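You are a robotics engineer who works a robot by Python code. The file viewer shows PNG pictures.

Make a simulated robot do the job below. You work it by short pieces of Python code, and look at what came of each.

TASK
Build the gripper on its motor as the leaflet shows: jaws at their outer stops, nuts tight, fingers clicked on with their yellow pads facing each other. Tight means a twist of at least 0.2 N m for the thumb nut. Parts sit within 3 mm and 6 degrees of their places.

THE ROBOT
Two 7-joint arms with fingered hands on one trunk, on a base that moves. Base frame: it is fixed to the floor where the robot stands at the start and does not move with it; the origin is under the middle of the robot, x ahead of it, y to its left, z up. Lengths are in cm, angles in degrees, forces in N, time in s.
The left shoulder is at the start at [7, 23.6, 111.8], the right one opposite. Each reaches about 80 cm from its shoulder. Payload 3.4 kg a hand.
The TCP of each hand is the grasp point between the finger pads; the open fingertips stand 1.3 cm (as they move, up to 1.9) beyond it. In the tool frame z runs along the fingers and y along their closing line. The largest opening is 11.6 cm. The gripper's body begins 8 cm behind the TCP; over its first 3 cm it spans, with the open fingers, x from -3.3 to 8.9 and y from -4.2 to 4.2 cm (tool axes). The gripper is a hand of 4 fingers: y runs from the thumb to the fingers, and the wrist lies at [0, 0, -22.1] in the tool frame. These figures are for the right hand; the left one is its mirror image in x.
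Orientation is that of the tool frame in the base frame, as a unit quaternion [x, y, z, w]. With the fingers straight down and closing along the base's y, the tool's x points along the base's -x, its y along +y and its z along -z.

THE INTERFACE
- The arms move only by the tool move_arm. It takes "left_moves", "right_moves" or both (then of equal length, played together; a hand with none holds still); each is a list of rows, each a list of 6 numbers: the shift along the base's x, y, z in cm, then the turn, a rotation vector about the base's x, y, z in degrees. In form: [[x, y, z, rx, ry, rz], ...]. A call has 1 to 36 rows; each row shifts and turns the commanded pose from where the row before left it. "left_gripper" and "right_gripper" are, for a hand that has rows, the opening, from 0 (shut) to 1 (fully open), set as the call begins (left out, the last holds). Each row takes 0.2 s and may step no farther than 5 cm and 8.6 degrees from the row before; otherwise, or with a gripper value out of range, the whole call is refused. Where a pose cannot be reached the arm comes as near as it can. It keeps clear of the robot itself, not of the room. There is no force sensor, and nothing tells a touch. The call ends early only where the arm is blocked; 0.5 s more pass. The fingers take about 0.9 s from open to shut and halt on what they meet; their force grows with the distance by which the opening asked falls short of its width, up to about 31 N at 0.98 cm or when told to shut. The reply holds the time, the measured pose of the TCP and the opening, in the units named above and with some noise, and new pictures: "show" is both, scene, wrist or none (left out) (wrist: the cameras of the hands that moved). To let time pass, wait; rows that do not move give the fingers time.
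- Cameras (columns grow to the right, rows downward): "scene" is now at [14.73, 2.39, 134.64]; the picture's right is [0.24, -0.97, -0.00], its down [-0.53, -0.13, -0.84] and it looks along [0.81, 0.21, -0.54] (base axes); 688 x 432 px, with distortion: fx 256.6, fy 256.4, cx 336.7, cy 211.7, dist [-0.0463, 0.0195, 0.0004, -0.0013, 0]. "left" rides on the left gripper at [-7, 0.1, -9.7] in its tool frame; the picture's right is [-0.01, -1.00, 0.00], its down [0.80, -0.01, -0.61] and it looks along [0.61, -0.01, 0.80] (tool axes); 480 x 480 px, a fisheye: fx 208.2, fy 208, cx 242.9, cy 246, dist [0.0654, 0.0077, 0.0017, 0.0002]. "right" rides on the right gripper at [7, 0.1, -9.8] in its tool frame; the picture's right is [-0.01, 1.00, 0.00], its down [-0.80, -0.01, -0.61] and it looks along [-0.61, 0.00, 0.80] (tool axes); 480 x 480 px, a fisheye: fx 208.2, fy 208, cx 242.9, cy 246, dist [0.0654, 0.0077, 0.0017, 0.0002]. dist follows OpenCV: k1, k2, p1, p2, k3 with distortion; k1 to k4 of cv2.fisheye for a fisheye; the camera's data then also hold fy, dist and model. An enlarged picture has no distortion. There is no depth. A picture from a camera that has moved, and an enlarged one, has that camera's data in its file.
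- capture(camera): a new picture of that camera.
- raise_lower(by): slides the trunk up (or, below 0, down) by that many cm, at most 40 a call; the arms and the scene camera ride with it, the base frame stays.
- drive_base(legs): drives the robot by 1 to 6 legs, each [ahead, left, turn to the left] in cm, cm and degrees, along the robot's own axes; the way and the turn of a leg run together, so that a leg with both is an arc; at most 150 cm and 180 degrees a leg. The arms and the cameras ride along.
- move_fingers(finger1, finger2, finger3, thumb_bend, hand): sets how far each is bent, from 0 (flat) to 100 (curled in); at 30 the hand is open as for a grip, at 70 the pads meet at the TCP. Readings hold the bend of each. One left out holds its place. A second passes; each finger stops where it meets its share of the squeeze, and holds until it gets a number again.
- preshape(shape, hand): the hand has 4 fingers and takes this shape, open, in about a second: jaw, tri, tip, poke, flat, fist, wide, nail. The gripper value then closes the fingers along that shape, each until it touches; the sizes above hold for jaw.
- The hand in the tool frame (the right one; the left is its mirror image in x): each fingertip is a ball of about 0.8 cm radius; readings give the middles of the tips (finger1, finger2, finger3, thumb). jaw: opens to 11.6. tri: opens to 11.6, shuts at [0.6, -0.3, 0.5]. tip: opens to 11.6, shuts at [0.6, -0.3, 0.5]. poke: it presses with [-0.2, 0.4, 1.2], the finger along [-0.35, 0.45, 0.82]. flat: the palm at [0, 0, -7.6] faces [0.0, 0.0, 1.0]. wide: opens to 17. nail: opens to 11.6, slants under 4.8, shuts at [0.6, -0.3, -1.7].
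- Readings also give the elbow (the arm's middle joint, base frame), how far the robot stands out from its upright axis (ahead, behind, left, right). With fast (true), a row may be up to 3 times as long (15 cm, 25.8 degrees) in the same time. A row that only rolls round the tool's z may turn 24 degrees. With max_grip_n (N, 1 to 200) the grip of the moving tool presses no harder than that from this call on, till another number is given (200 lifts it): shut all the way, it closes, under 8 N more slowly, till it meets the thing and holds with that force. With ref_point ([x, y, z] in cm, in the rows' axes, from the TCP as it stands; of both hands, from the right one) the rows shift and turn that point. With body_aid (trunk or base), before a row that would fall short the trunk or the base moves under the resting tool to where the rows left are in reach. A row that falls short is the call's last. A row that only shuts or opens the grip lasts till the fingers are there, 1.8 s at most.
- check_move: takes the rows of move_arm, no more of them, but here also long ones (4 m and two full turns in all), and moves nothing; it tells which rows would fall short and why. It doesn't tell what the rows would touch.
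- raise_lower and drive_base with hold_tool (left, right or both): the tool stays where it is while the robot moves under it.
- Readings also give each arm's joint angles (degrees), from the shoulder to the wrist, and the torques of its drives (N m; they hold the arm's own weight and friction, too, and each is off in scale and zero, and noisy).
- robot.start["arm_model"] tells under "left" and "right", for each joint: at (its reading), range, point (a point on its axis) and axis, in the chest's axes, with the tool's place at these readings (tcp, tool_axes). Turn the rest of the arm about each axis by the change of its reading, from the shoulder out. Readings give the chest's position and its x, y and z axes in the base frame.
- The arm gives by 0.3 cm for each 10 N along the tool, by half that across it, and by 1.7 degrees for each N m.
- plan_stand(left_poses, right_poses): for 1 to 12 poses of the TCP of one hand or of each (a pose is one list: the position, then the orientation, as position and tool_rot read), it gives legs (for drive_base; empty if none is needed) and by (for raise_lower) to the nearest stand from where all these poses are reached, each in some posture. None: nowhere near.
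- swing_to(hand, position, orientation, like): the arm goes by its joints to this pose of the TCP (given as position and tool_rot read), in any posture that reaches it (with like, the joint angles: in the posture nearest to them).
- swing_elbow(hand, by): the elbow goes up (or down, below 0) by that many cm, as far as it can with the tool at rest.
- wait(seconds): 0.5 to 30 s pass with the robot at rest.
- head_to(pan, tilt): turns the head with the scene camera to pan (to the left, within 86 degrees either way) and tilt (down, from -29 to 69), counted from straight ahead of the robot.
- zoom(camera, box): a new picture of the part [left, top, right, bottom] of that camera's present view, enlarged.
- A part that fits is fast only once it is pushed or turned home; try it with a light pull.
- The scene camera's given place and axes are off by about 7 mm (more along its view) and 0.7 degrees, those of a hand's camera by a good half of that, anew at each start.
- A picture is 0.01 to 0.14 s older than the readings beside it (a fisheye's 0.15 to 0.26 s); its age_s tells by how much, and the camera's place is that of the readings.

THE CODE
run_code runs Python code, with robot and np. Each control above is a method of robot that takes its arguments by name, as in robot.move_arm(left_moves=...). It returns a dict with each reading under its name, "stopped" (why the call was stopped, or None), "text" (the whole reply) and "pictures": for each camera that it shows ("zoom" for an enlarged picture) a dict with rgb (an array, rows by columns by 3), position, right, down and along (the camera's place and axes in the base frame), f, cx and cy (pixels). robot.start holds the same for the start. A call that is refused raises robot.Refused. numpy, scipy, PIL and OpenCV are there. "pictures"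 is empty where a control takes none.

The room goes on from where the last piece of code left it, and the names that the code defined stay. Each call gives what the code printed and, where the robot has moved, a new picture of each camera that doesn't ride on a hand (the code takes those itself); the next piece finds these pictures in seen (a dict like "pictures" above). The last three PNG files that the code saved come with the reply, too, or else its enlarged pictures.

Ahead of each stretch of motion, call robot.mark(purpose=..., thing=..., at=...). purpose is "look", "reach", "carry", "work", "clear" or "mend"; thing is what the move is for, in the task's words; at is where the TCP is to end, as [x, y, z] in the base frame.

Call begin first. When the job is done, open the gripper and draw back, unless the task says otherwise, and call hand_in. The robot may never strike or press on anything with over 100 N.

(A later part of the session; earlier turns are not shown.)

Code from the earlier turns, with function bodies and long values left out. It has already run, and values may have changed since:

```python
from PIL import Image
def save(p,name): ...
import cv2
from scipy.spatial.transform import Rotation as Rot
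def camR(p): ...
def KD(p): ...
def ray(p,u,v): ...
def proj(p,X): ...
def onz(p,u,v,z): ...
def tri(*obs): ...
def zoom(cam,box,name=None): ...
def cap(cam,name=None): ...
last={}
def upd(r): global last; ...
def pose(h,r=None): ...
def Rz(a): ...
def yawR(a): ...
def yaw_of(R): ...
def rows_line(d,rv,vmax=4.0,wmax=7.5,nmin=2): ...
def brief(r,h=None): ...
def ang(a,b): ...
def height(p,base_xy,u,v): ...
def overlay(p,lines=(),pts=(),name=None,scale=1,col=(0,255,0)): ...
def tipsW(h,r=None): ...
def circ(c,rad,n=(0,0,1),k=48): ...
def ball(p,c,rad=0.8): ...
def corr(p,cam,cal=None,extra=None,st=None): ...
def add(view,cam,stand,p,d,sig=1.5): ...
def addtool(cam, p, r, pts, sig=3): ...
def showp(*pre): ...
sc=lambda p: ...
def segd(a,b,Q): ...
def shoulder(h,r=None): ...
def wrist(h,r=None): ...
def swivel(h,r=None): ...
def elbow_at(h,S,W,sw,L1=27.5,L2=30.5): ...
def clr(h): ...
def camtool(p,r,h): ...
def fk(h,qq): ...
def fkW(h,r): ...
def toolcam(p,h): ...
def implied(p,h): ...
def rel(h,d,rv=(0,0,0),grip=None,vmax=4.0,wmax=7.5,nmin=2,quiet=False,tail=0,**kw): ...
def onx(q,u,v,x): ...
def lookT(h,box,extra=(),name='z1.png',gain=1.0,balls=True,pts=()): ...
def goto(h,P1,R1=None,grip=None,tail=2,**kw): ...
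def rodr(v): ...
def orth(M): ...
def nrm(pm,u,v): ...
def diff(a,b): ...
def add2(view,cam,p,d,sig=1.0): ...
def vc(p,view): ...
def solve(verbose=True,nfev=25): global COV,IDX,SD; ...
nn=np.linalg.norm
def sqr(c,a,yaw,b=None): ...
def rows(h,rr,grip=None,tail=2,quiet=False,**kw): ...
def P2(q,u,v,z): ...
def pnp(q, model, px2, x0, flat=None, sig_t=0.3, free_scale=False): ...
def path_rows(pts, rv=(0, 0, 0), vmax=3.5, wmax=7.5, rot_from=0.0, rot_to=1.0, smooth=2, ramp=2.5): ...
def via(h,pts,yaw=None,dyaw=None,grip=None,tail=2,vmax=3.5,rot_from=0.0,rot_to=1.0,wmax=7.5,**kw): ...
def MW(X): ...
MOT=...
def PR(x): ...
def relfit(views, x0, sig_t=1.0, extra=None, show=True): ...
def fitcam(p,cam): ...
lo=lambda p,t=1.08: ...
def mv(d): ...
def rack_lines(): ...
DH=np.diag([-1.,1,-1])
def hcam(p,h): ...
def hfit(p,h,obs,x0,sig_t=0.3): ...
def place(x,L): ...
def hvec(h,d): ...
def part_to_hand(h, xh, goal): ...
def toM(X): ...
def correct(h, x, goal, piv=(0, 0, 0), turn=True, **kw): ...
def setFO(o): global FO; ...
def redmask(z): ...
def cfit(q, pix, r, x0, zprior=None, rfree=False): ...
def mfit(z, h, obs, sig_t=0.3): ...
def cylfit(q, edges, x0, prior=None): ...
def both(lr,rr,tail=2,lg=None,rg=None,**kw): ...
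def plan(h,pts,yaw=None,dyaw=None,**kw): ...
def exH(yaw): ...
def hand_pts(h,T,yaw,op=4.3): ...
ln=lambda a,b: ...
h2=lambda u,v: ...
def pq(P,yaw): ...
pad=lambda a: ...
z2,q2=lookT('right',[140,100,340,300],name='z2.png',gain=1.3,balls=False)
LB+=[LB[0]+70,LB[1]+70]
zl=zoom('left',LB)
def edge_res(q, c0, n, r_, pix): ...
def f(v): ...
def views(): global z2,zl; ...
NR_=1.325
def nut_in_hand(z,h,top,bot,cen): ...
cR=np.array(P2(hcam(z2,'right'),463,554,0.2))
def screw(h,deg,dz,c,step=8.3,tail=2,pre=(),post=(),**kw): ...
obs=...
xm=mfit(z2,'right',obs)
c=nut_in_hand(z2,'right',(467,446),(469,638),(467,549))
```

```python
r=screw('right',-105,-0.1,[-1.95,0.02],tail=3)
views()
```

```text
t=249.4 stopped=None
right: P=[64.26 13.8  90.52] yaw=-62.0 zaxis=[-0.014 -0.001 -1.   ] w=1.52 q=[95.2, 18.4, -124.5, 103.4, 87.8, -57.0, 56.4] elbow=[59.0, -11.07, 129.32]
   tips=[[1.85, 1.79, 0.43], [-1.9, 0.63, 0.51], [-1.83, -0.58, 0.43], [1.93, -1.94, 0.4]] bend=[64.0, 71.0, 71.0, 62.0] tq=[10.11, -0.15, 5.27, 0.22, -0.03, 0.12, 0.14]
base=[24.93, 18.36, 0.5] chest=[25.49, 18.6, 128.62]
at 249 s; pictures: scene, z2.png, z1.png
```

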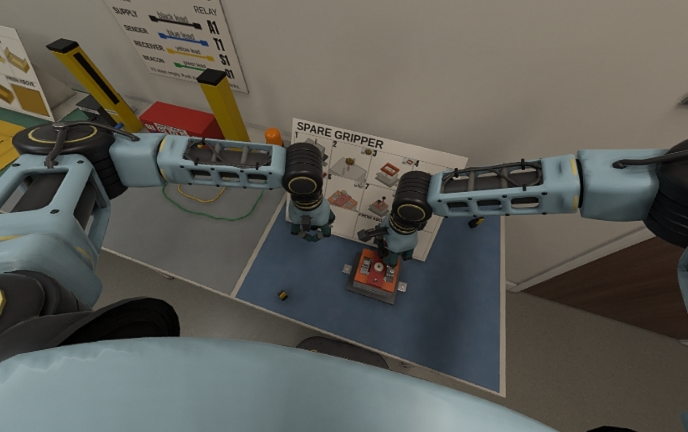

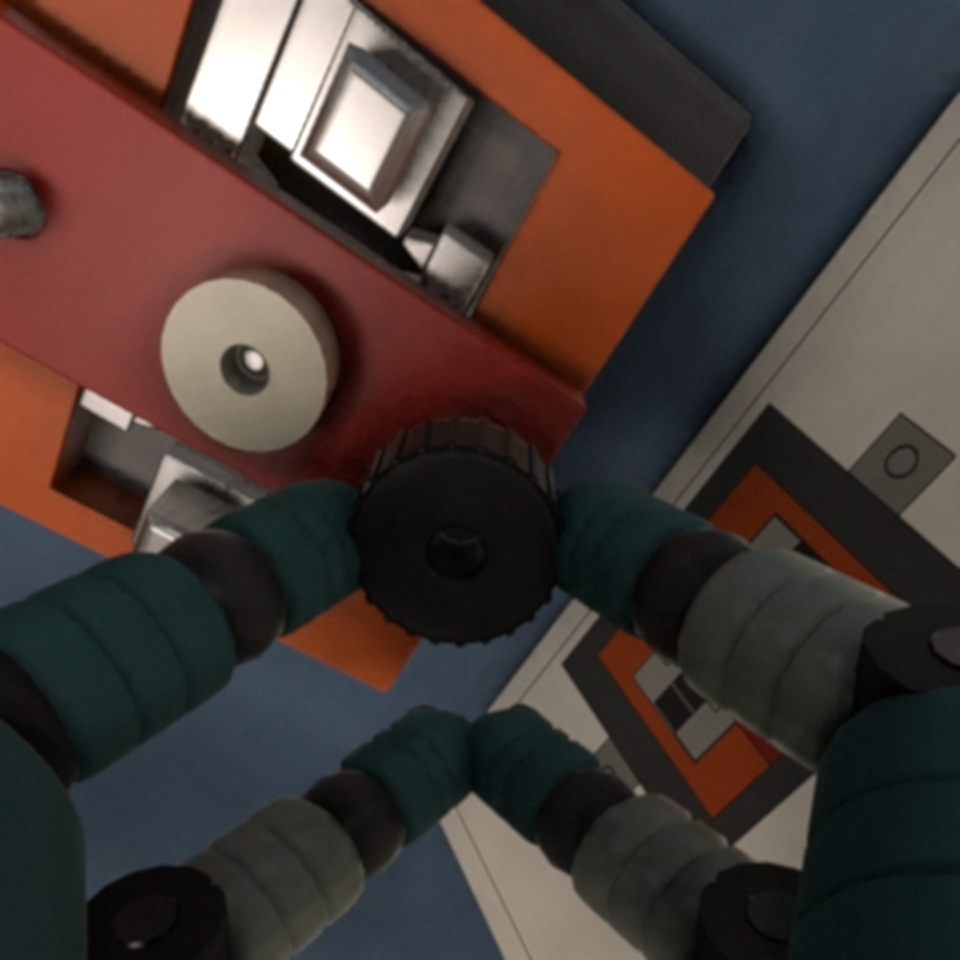

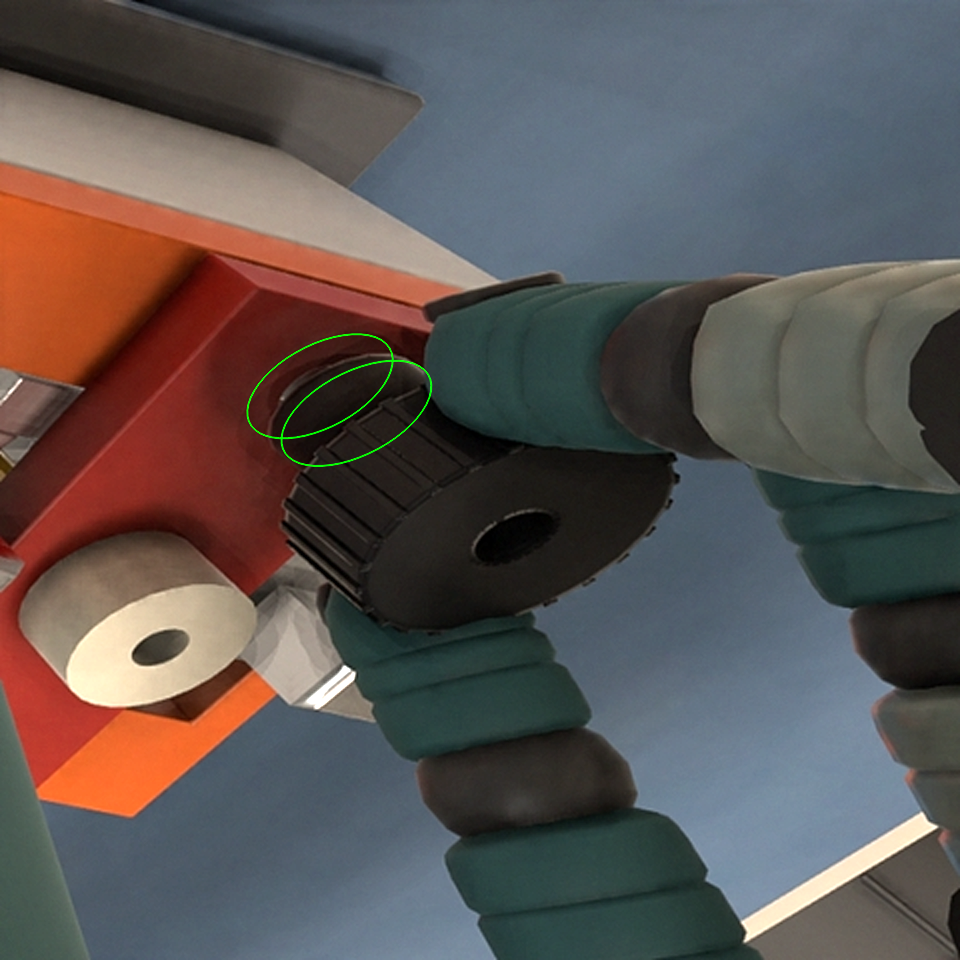

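```python
zl0=zl
r=rows('right',[[0,0,0],[0,0,0],[0,0,0.15]],grip=3.5/11.6,tail=2)
views()
```

```text
t=251.2 stopped=None
right: P=[64.43 13.72 90.57] yaw=-62.0 zaxis=[-0.014 -0.001 -1.   ] w=3.47 q=[95.4, 18.6, -124.5, 103.7, 87.8, -57.1, 56.4] elbow=[59.17, -11.39, 129.38]
   tips=[[1.87, 2.53, 0.34], [-1.87, 2.51, 0.54], [-1.86, -2.64, 0.48], [1.83, -2.6, 0.54]] bend=[58.0, 58.0, 58.0, 58.0] tq=[10.6, 0.32, 5.28, -0.02, 0.11, -0.01, 0.16]
base=[24.93, 18.36, 0.5] chest=[25.53, 18.61, 128.62]
at 251 s; pictures: scene, z2.png, z1.png
```

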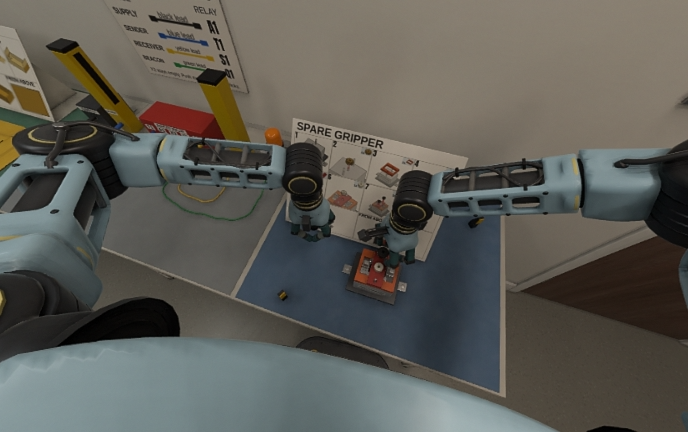

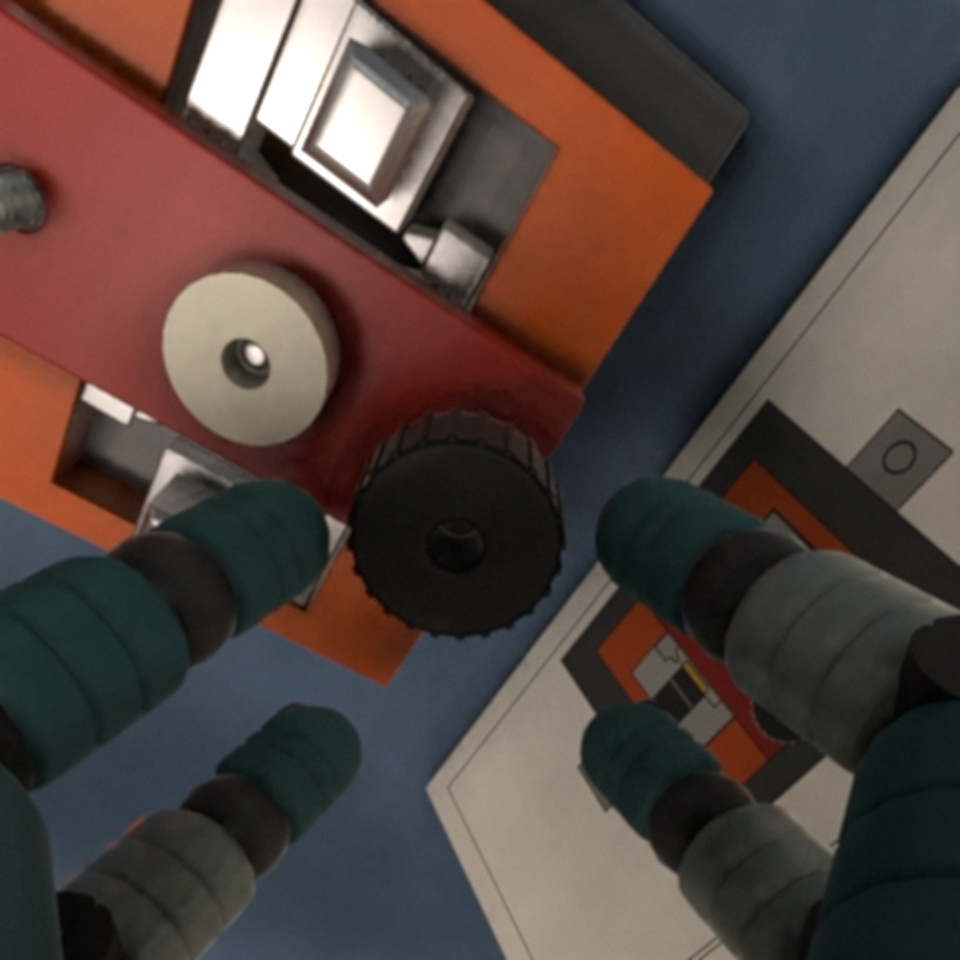

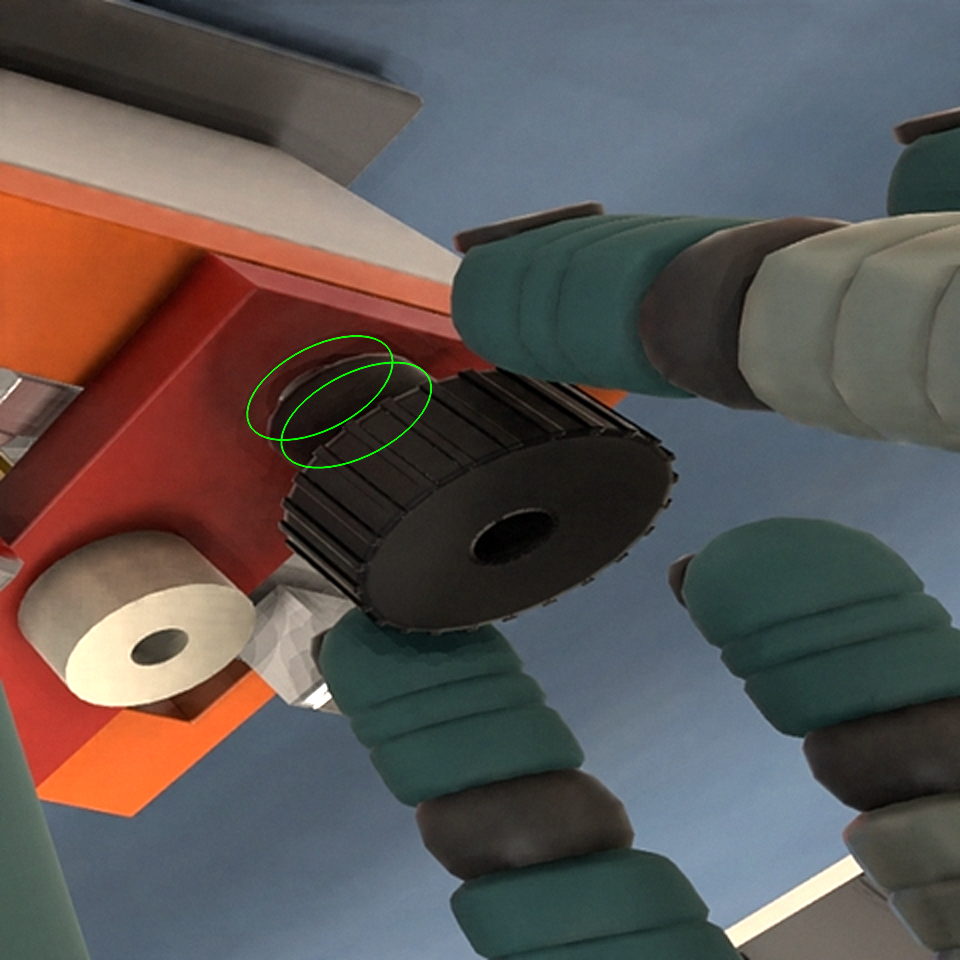

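```python
def axis_z(q,uv,S):
    o,d=ray(q,*h2(*uv)); t=((S[:2]-o[:2])@d[:2])/(d[:2]@d[:2]); X=o+t*d; return X[2]-86.05, nn(X[:2]-S[:2])
qf=fitcam(zl,'left'); SFa=MW(np.array([3.3,0.03,0]))
print('nut top',axis_z(qf,(515,536),SFa),'bush top',axis_z(qf,(160,647),MW(np.array([0.02,0.07,0]))))
def turn_rows(h,deg,dz=0,tilt=0,step=8.3,shift=(0,0,0),ramp=2):
    P,R=pose(h); s=1 if h=='left' else -1
    n=int(np.ceil(abs(deg)/step))+ramp-1; k=np.arange(1,n+1); w=np.minimum(np.minimum(k,k[::-1])/ramp,1.0); w/=w.sum(); u=np.r_[0,np.cumsum(w)]
    ax=R.apply(DH@np.array([0,1.,0]))
    Rs=[Rot.from_rotvec([0,0,deg*a],degrees=True)*Rot.from_rotvec(ax*s*tilt*min(1,a*3),degrees=True) for a in u]
    return [list(np.r_[(np.array(shift)+[0,0,dz])*w[i],(Rs[i+1]*Rs[i].inv()).as_rotvec(degrees=True)]) for i in range(n)]
def ref(h,c): return [float(a) for a in hvec(h,c)]
c=nut_in_hand(z2,'right',(458,441),(459,633),(457,545)); print(c)
PA={'right':np.array([-1.93,0,-0.45]),'left':np.array([1.87,0,-0.45])}
sh=hvec('right',[c[0]+1.93,c[1],0]); print(sh)
rr=turn_rows('right',222,dz=0.0,tilt=5,step=15,shift=sh)
r=rows('right',rr,tail=3,ref_point=ref('right',PA['right']),fast=True)
views()
```

```text
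nut top (np.float64(4.543845298581857), np.float64(0.0022221591359920033)) bush top (np.float64(2.884225439580021), np.float64(0.04571421888627122))
[-2.035 -0.086  0.034]
[-0.125  0.052  0.002]
t=255.2 stopped=None
right: P=[61.58 16.09 90.79] yaw=160.1 zaxis=[-0.082  0.033 -0.996] w=3.47 q=[95.5, 15.4, -124.6, 104.1, 92.7, -55.0, -164.8] elbow=[59.68, -9.71, 129.72]
   tips=[[1.87, 2.53, 0.34], [-1.86, 2.66, 0.51], [-1.86, -2.64, 0.48], [1.83, -2.6, 0.54]] bend=[58.0, 58.0, 58.0, 58.0] tq=[10.2, 0.85, 5.2, 0.18, 0.1, 0.06, 0.17]
base=[24.93, 18.36, 0.5] chest=[25.71, 18.65, 128.72]
at 255 s; pictures: scene, z2.png, z1.png
```

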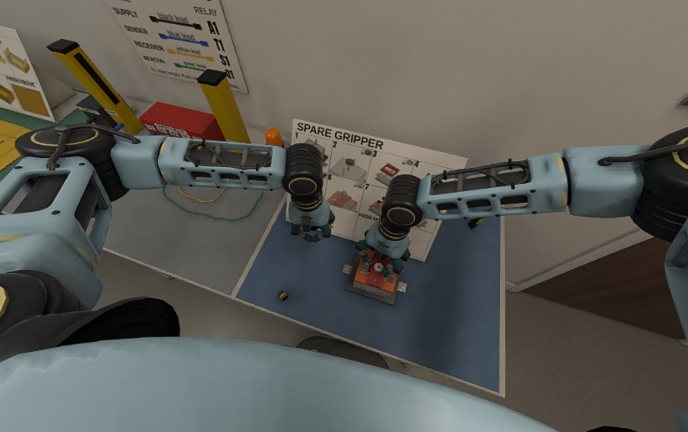

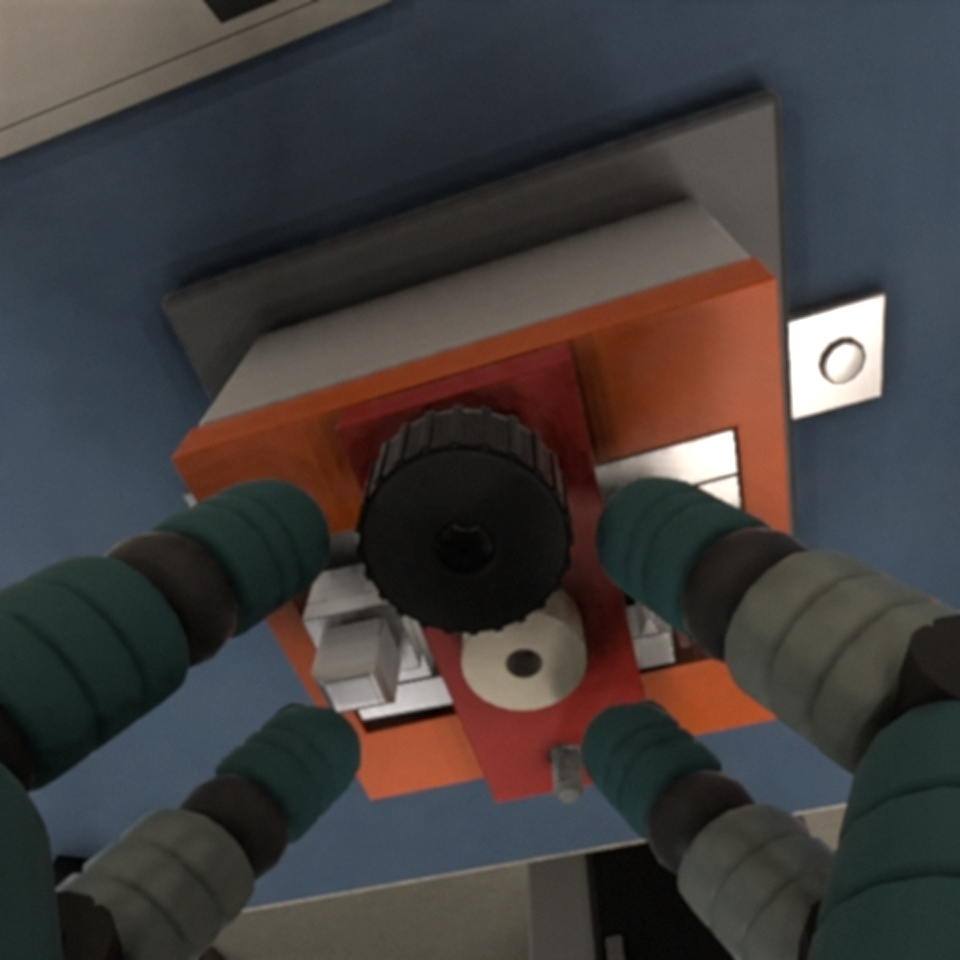

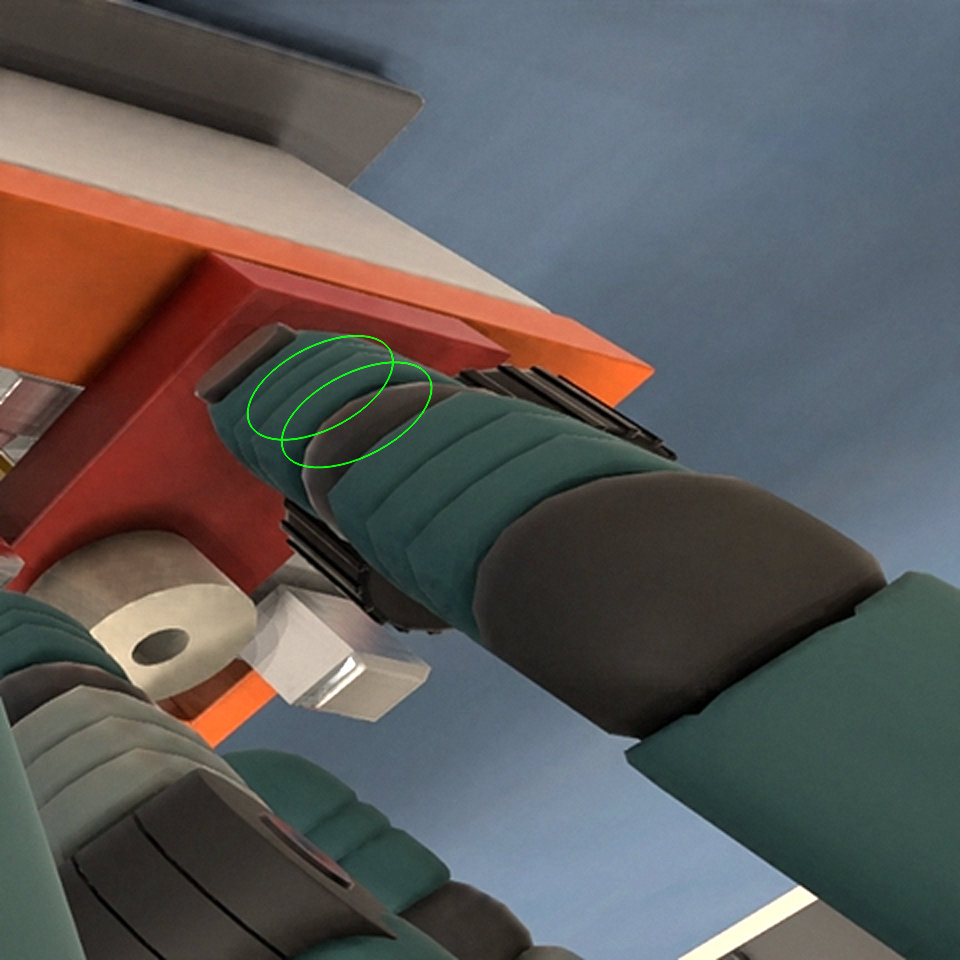

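```python
obs=[('studN',(569,793)),('bush',(524,663)),('fFR',(775,277)),('wFR',(738,428)),('fNL',(371,800)),('fFL',(172,459)),('cNL',(497,801))]
xm=mfit(z2,'right',obs)
inM=lambda p:PR(xm).T@(np.array(p)-xm[:3])
print('pinch',inM(PA['right']),'idle',inM([1.9,0,-0.45]), 'nut px',2*proj(hcam(z2,'right'),[xm[:3]+PR(xm)@[3.3,0.03,4.54]])+.5)
```

```text
expected [   0.904    0.994   -4.835   -1.5     -4.807 -164.494]
pose [   0.659    0.949   -4.564   -1.532   -4.796 -164.439] +- [0.021 0.014 0.036 0.269 0.244 0.175] rms 0.76
res [[3, 3], [0, 0], [1, 1], [-2, -2], [0, -1], [0, 0], [-2, -1]]
pinch [3.083 0.113 3.874] idle [-0.592  1.136  4.21 ] nut px [[464.544 546.887]]
at 255 s; pictures: none, as the robot has not moved
```

```python
d=mv(np.array([0.17,-0.06,0.05]))
r=rows('right',[list(d),[0,0,0],[0,0,0]],grip=0,tail=1,max_grip_n=7,quiet=True)
print(last['right_fingertips'])
rr=turn_rows('right',-318,dz=-0.08,step=10.5)
r=rows('right',rr,tail=3,ref_point=ref('right',[-1.96,0,-0.45]),fast=True)
views()
```

```text
[[1.87, 2.1, 0.5], [-1.87, 0.63, 0.47], [-1.87, -0.92, 0.48], [1.92, -1.97, 0.45]]
t=263.7 stopped=None
right: P=[61.7  14.65 90.72] yaw=-158.3 zaxis=[-0.081 -0.024 -0.996] w=1.46 q=[92.9, 17.3, -122.0, 104.1, 89.8, -60.8, 153.7] elbow=[59.35, -10.61, 128.81]
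   tips=[[1.92, 1.77, 0.38], [-1.86, 0.37, 0.4], [-1.9, -0.85, 0.42], [1.98, -1.87, 0.4]] bend=[63.0, 72.0, 70.0, 62.0] tq=[10.09, 0.8, 4.18, 1.02, 0.53, -0.64, 0.21]
base=[24.93, 18.37, 0.5] chest=[25.7, 18.8, 128.82]
at 264 s; pictures: scene, z2.png, z1.png
```

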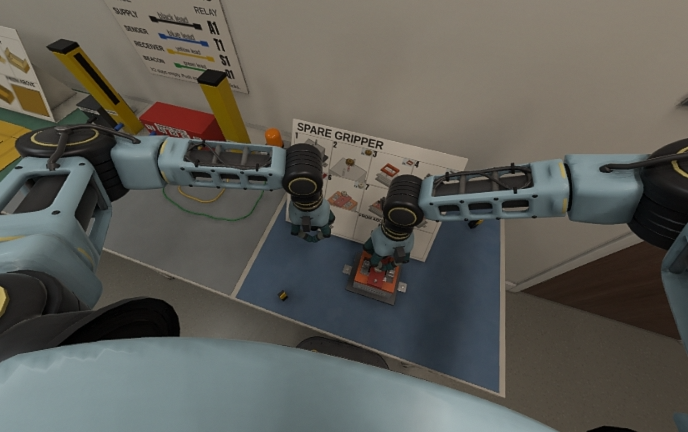

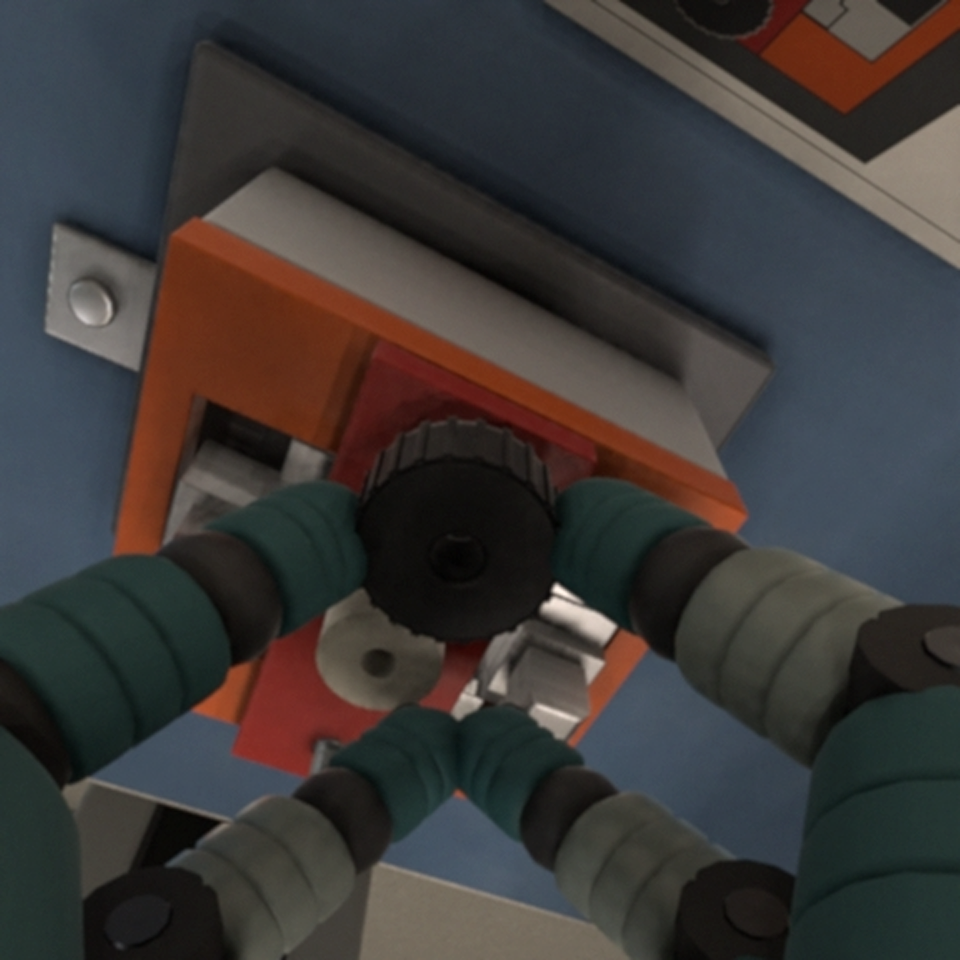

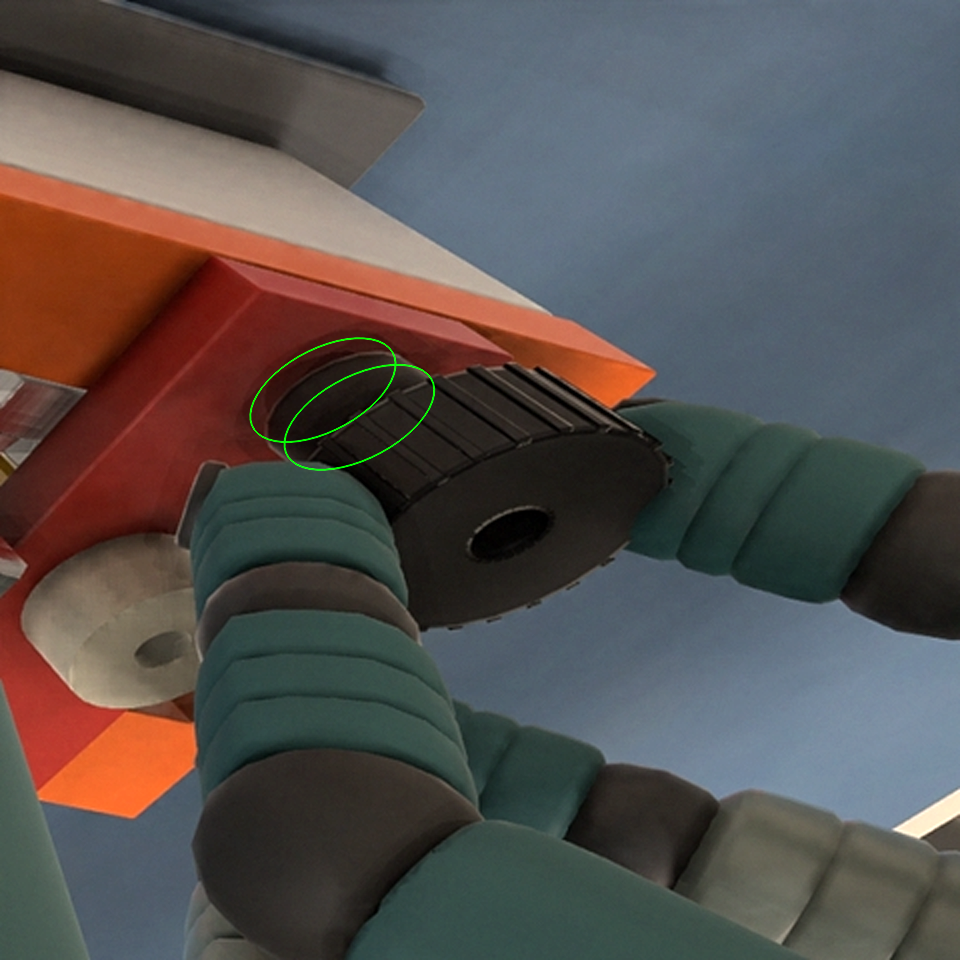

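```python
qf=fitcam(zl,'left'); print('nut top',axis_z(qf,(510,533),SFa),'bush top',axis_z(qf,(162,649),MW(np.array([0.02,0.07,0]))))
def nut_px(z,guess=(463,545)):
    im=cv2.resize(z['rgb'],None,fx=2,fy=2,interpolation=cv2.INTER_CUBIC).astype(float); im=cv2.GaussianBlur(im,(0,0),1.5)
    u,v=guess; ref_=np.median(im[v-60:v-40,u-40:u+40].reshape(-1,3),axis=0)
    m=((im.max(2)<ref_.max()*1.9+6)&(im[...,1]-im[...,0]<5)&(im[...,0]-im[...,1]<9)).astype(np.uint8)
    m=cv2.morphologyEx(m,cv2.MORPH_OPEN,np.ones((9,9),np.uint8)); n,lab=cv2.connectedComponents(m); k=lab[v-50,u]
    mm=(lab==k); mm[:v-70]=0; mm[v+125:]=0; mm[:,:u-125]=0; mm[:,u+125:]=0
    cols=np.where(mm[v-25:v+15].mean(0)>0.5)[0]; uc=(cols[0]+cols[-1])/2
    rws=np.where(mm[:,int(uc)-15:int(uc)+15].mean(1)>0.5)[0]
    return uc,rws[-1],cols[-1]-cols[0]
def wind_back(h,deg,c,dz=0,shift=(0,0,0),op=3.5):
    rr=[[0]*6]+turn_rows(h,deg,dz=dz,step=17,shift=shift)
    return rows(h,rr,grip=op/11.6,tail=2,ref_point=ref(h,c),fast=True)
CS=[-1.96,0,-0.45]
r=rows('right',[[0,0,0]],grip=3.5/11.6,tail=0,quiet=True)
rr=turn_rows('right',318,step=17); r=rows('right',rr,tail=3,ref_point=ref('right',CS),fast=True)
views(); print(nut_px(z2))
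```

```text
nut top (np.float64(4.450184058656376), np.float64(0.008520982699947052)) bush top (np.float64(2.8804712772439416), np.float64(0.054314887025634966))
t=269.6 stopped=None
right: P=[61.83 15.94 90.72] yaw=159.8 zaxis=[-0.081  0.033 -0.996] w=3.57 q=[95.7, 15.7, -124.7, 104.0, 92.9, -54.8, -165.1] elbow=[59.63, -10.09, 129.71]
   tips=[[1.9, 2.51, 0.43], [-1.93, 2.51, 0.45], [-1.89, -2.66, 0.56], [1.97, -2.6, 0.43]] bend=[58.0, 58.0, 58.0, 58.0] tq=[10.99, 0.43, 5.13, 0.21, 0.1, 0.02, 0.19]
base=[24.93, 18.36, 0.5] chest=[25.6, 18.57, 128.76]
(np.float64(455.0), np.int64(645), np.int64(202))
at 270 s; pictures: scene, z2.png, z1.png
```

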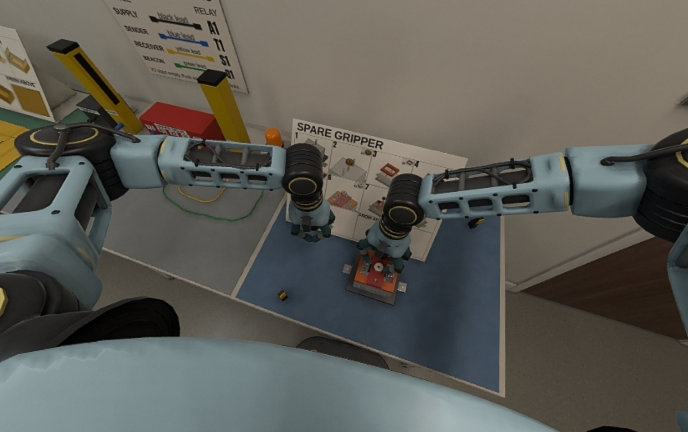

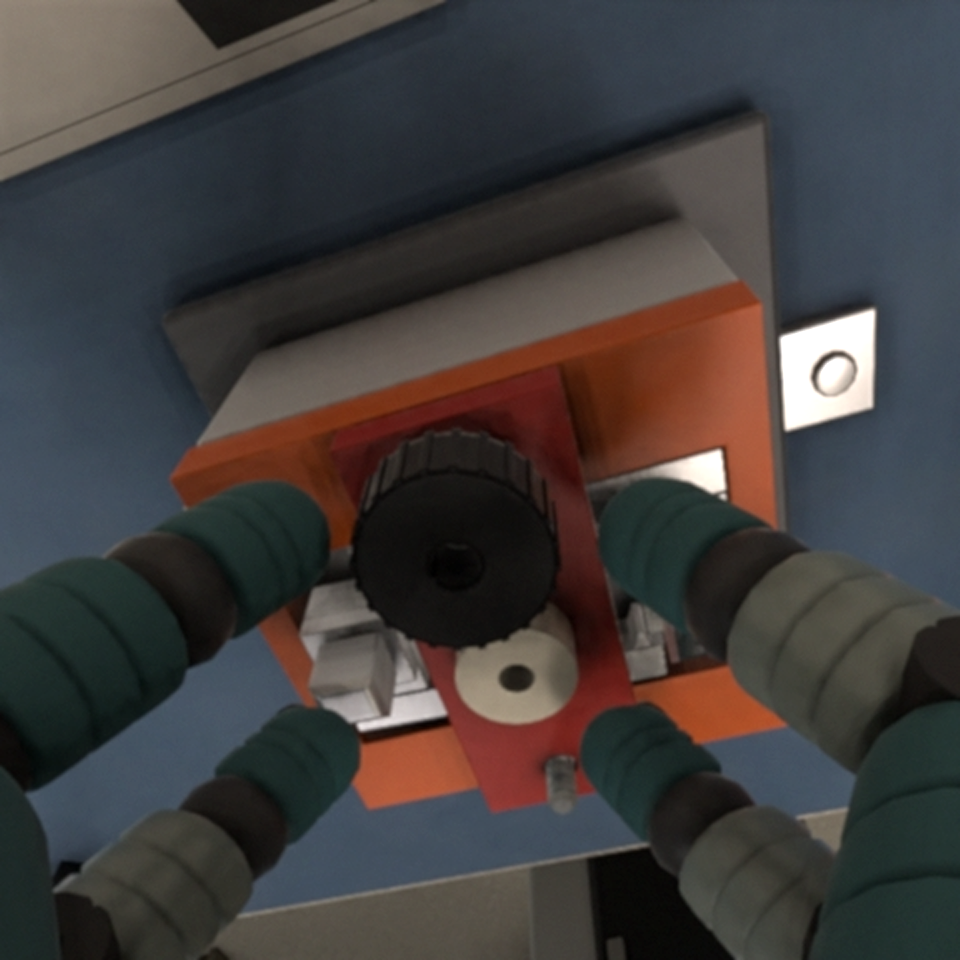

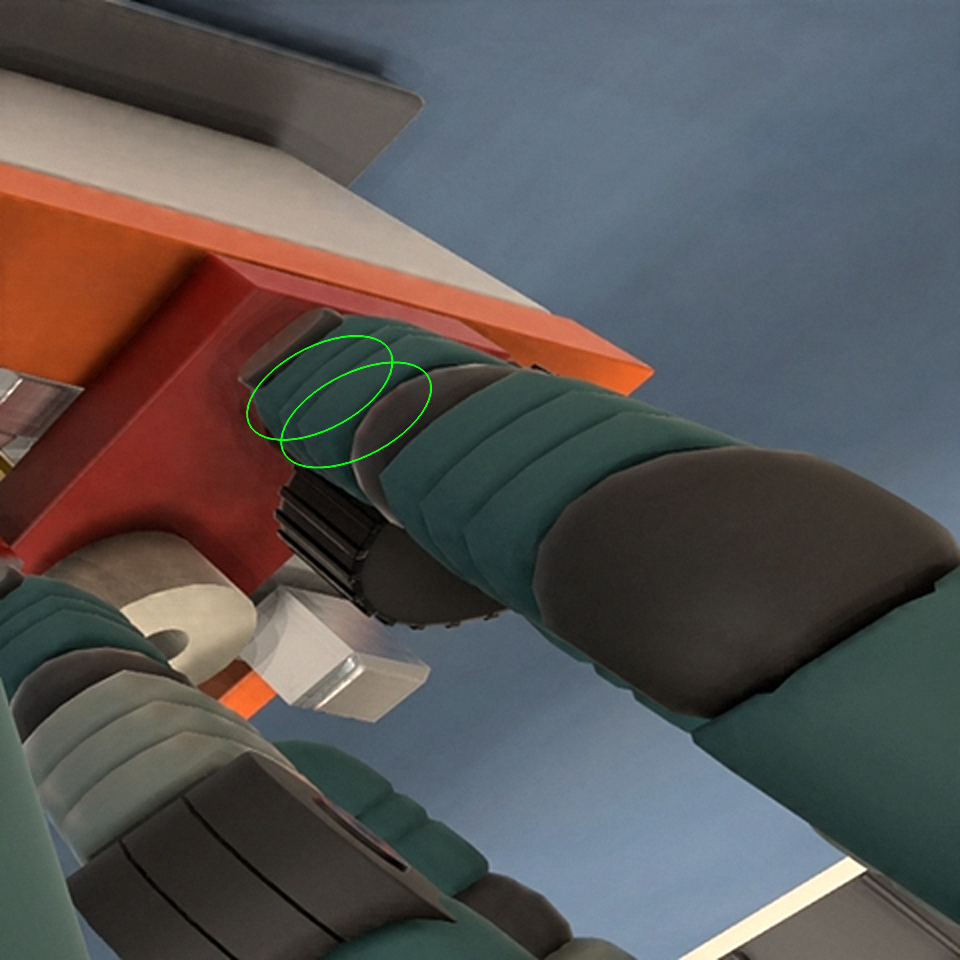

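```python
obs=[('studN',(563,804)),('bush',(516,678)),('fFR',(762,304)),('wFR',(724,447)),('fNL',(368,808)),('fFL',(170,480)),('cNL',(492,813))]
xm=mfit(z2,'right',obs)
print('pinch',inM(PA['right']),'idle',inM([1.9,0,-0.45]), 'nut px',2*proj(hcam(z2,'right'),[xm[:3]+PR(xm)@[3.3,0.03,4.45]])+.5)
```

```text
expected [   1.192    0.944   -4.79    -1.509   -4.803 -164.268]
pose [   0.996    0.827   -4.603   -1.536   -4.846 -164.324] +- [0.022 0.014 0.037 0.269 0.244 0.18 ] rms 0.75
res [[2, 3], [1, 1], [-1, 0], [0, 0], [0, 1], [0, -1], [-2, -3]]
pinch [ 3.38  -0.102  3.88 ] idle [-0.293  0.928  4.219] nut px [[455.909 566.569]]
at 270 s; pictures: none, as the robot has not moved
```

```python
def cycle(h,sh,deg=318,dz=-0.06,back=True,force=7):
    global zlE
    r=rows(h,[list(mv(np.array(sh,float))),[0,0,0],[0,0,0]],grip=0,tail=1,max_grip_n=force,quiet=True)
    r=rows(h,turn_rows(h,-deg,dz=dz,step=10.5),tail=2,ref_point=ref(h,CS),fast=True)
    o='left' if h=='right' else 'right'
    zlE=zoom(o,LB); im=overlay(fitcam(zlE,o),[circ(SFa+[0,0,zz_],0.74) for zz_ in (1.85,)],scale=2); Image.fromarray(np.clip(im*1.8,0,255).astype(np.uint8)).save('z1.png')
    if back:
        r=rows(h,[[0,0,0]],grip=3.5/11.6,tail=0,quiet=True)
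        r=rows(h,turn_rows(h,deg,step=17),tail=3,ref_point=ref(h,CS),fast=True)
    global z2
    z2,_=lookT(h,[140,100,340,300],name='z2.png',gain=1.3,balls=False)
cycle('right',[-0.06,0.09,0])
```

```text
t=278.3 stopped=None
right: P=[61.67 14.72 90.61] yaw=-158.1 zaxis=[-0.086 -0.031 -0.996] w=1.48 q=[93.4, 16.7, -122.2, 103.8, 90.7, -61.0, 153.2] elbow=[59.46, -10.46, 128.81]
   tips=[[1.83, 1.83, 0.4], [-1.88, 0.61, 0.38], [-1.92, -0.55, 0.43], [1.89, -1.93, 0.41]] bend=[63.0, 71.0, 71.0, 62.0] tq=[11.17, 0.66, 5.14, 0.69, 0.31, -0.22, 0.16]
base=[24.93, 18.37, 0.5] chest=[25.68, 18.69, 128.61]
t=284.0 stopped=None
right: P=[61.58 16.22 90.84] yaw=159.8 zaxis=[-0.081  0.033 -0.996] w=3.61 q=[96.3, 15.0, -125.3, 104.3, 93.3, -54.3, -164.6] elbow=[59.44, -9.73, 130.22]
   tips=[[1.89, 2.57, 0.44], [-1.88, 2.5, 0.41], [-1.9, -2.61, 0.36], [1.97, -2.61, 0.43]] bend=[58.0, 58.0, 58.0, 58.0] tq=[10.52, 0.77, 5.26, 0.29, 0.06, 0.04, 0.19]
base=[24.93, 18.36, 0.5] chest=[25.6, 18.62, 128.85]
at 284 s; pictures: scene, z1.png, z2.png
```

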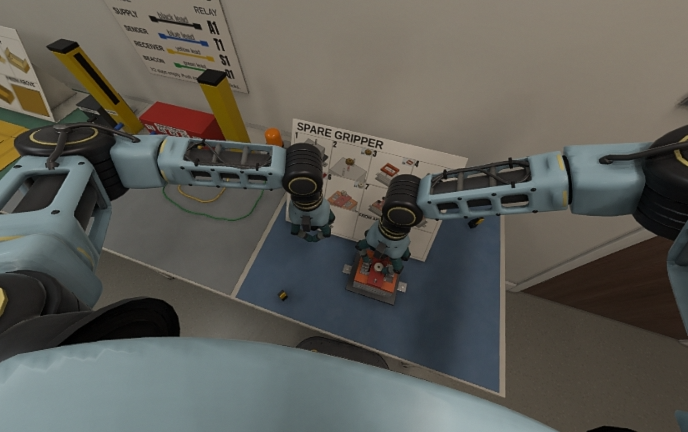

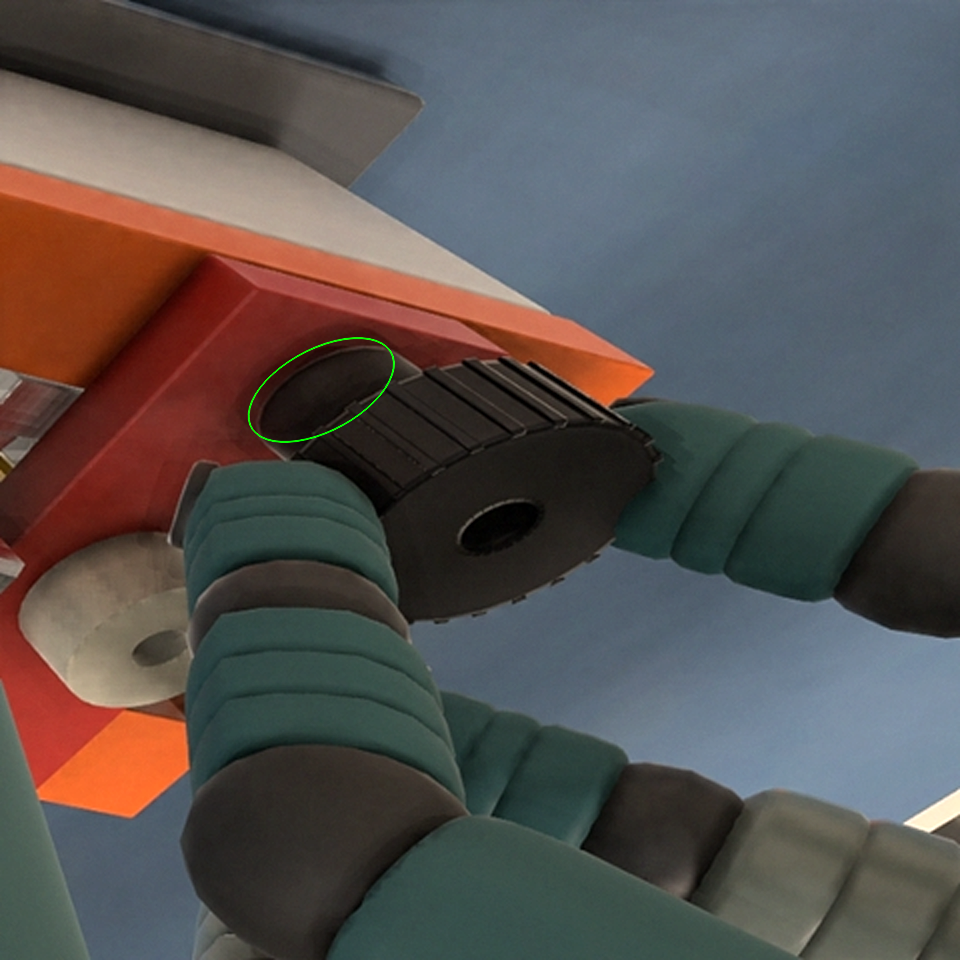

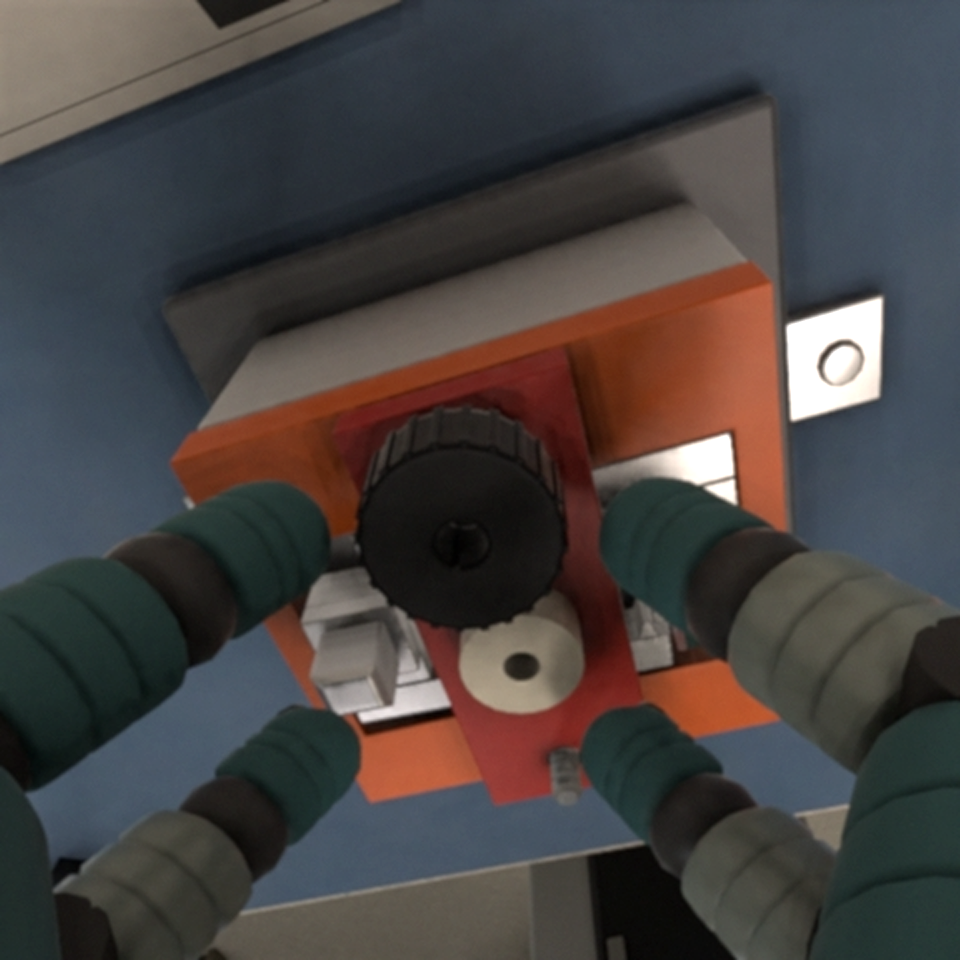

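```python
qf=fitcam(zlE,'left'); print('nut top',axis_z(qf,(501,527),SFa))
cycle('right',[0.08,-0.02,-0.03])
```

```text
nut top (np.float64(4.357788422858889), np.float64(0.004996219289634312))
t=293.0 stopped=None
right: P=[61.79 14.75 90.63] yaw=-158.1 zaxis=[-0.086 -0.029 -0.996] w=1.24 q=[94.2, 16.3, -123.3, 103.8, 91.5, -59.7, 153.0] elbow=[59.61, -10.21, 129.19]
   tips=[[1.88, 1.75, 0.45], [-1.94, 0.62, 0.47], [-2.01, -0.5, 0.48], [1.81, -1.89, 0.61]] bend=[63.0, 71.0, 71.0, 62.0] tq=[11.07, 1.13, 4.82, 0.65, 0.09, -0.32, 0.22]
base=[24.93, 18.37, 0.5] chest=[25.65, 18.65, 128.74]
t=298.8 stopped=None
right: P=[61.71 16.23 90.77] yaw=159.8 zaxis=[-0.08   0.03  -0.996] w=3.48 q=[95.6, 15.1, -124.9, 103.8, 92.7, -54.6, -164.6] elbow=[59.61, -9.94, 130.17]
   tips=[[1.96, 2.67, 0.45], [-1.86, 2.57, 0.55], [-1.86, -2.56, 0.41], [1.76, -2.58, 0.49]] bend=[58.0, 58.0, 58.0, 58.0] tq=[10.96, 0.15, 5.03, 0.12, 0.08, 0.05, 0.19]
base=[24.93, 18.36, 0.5] chest=[25.58, 18.61, 128.85]
at 299 s; pictures: scene, z1.png, z2.png
```

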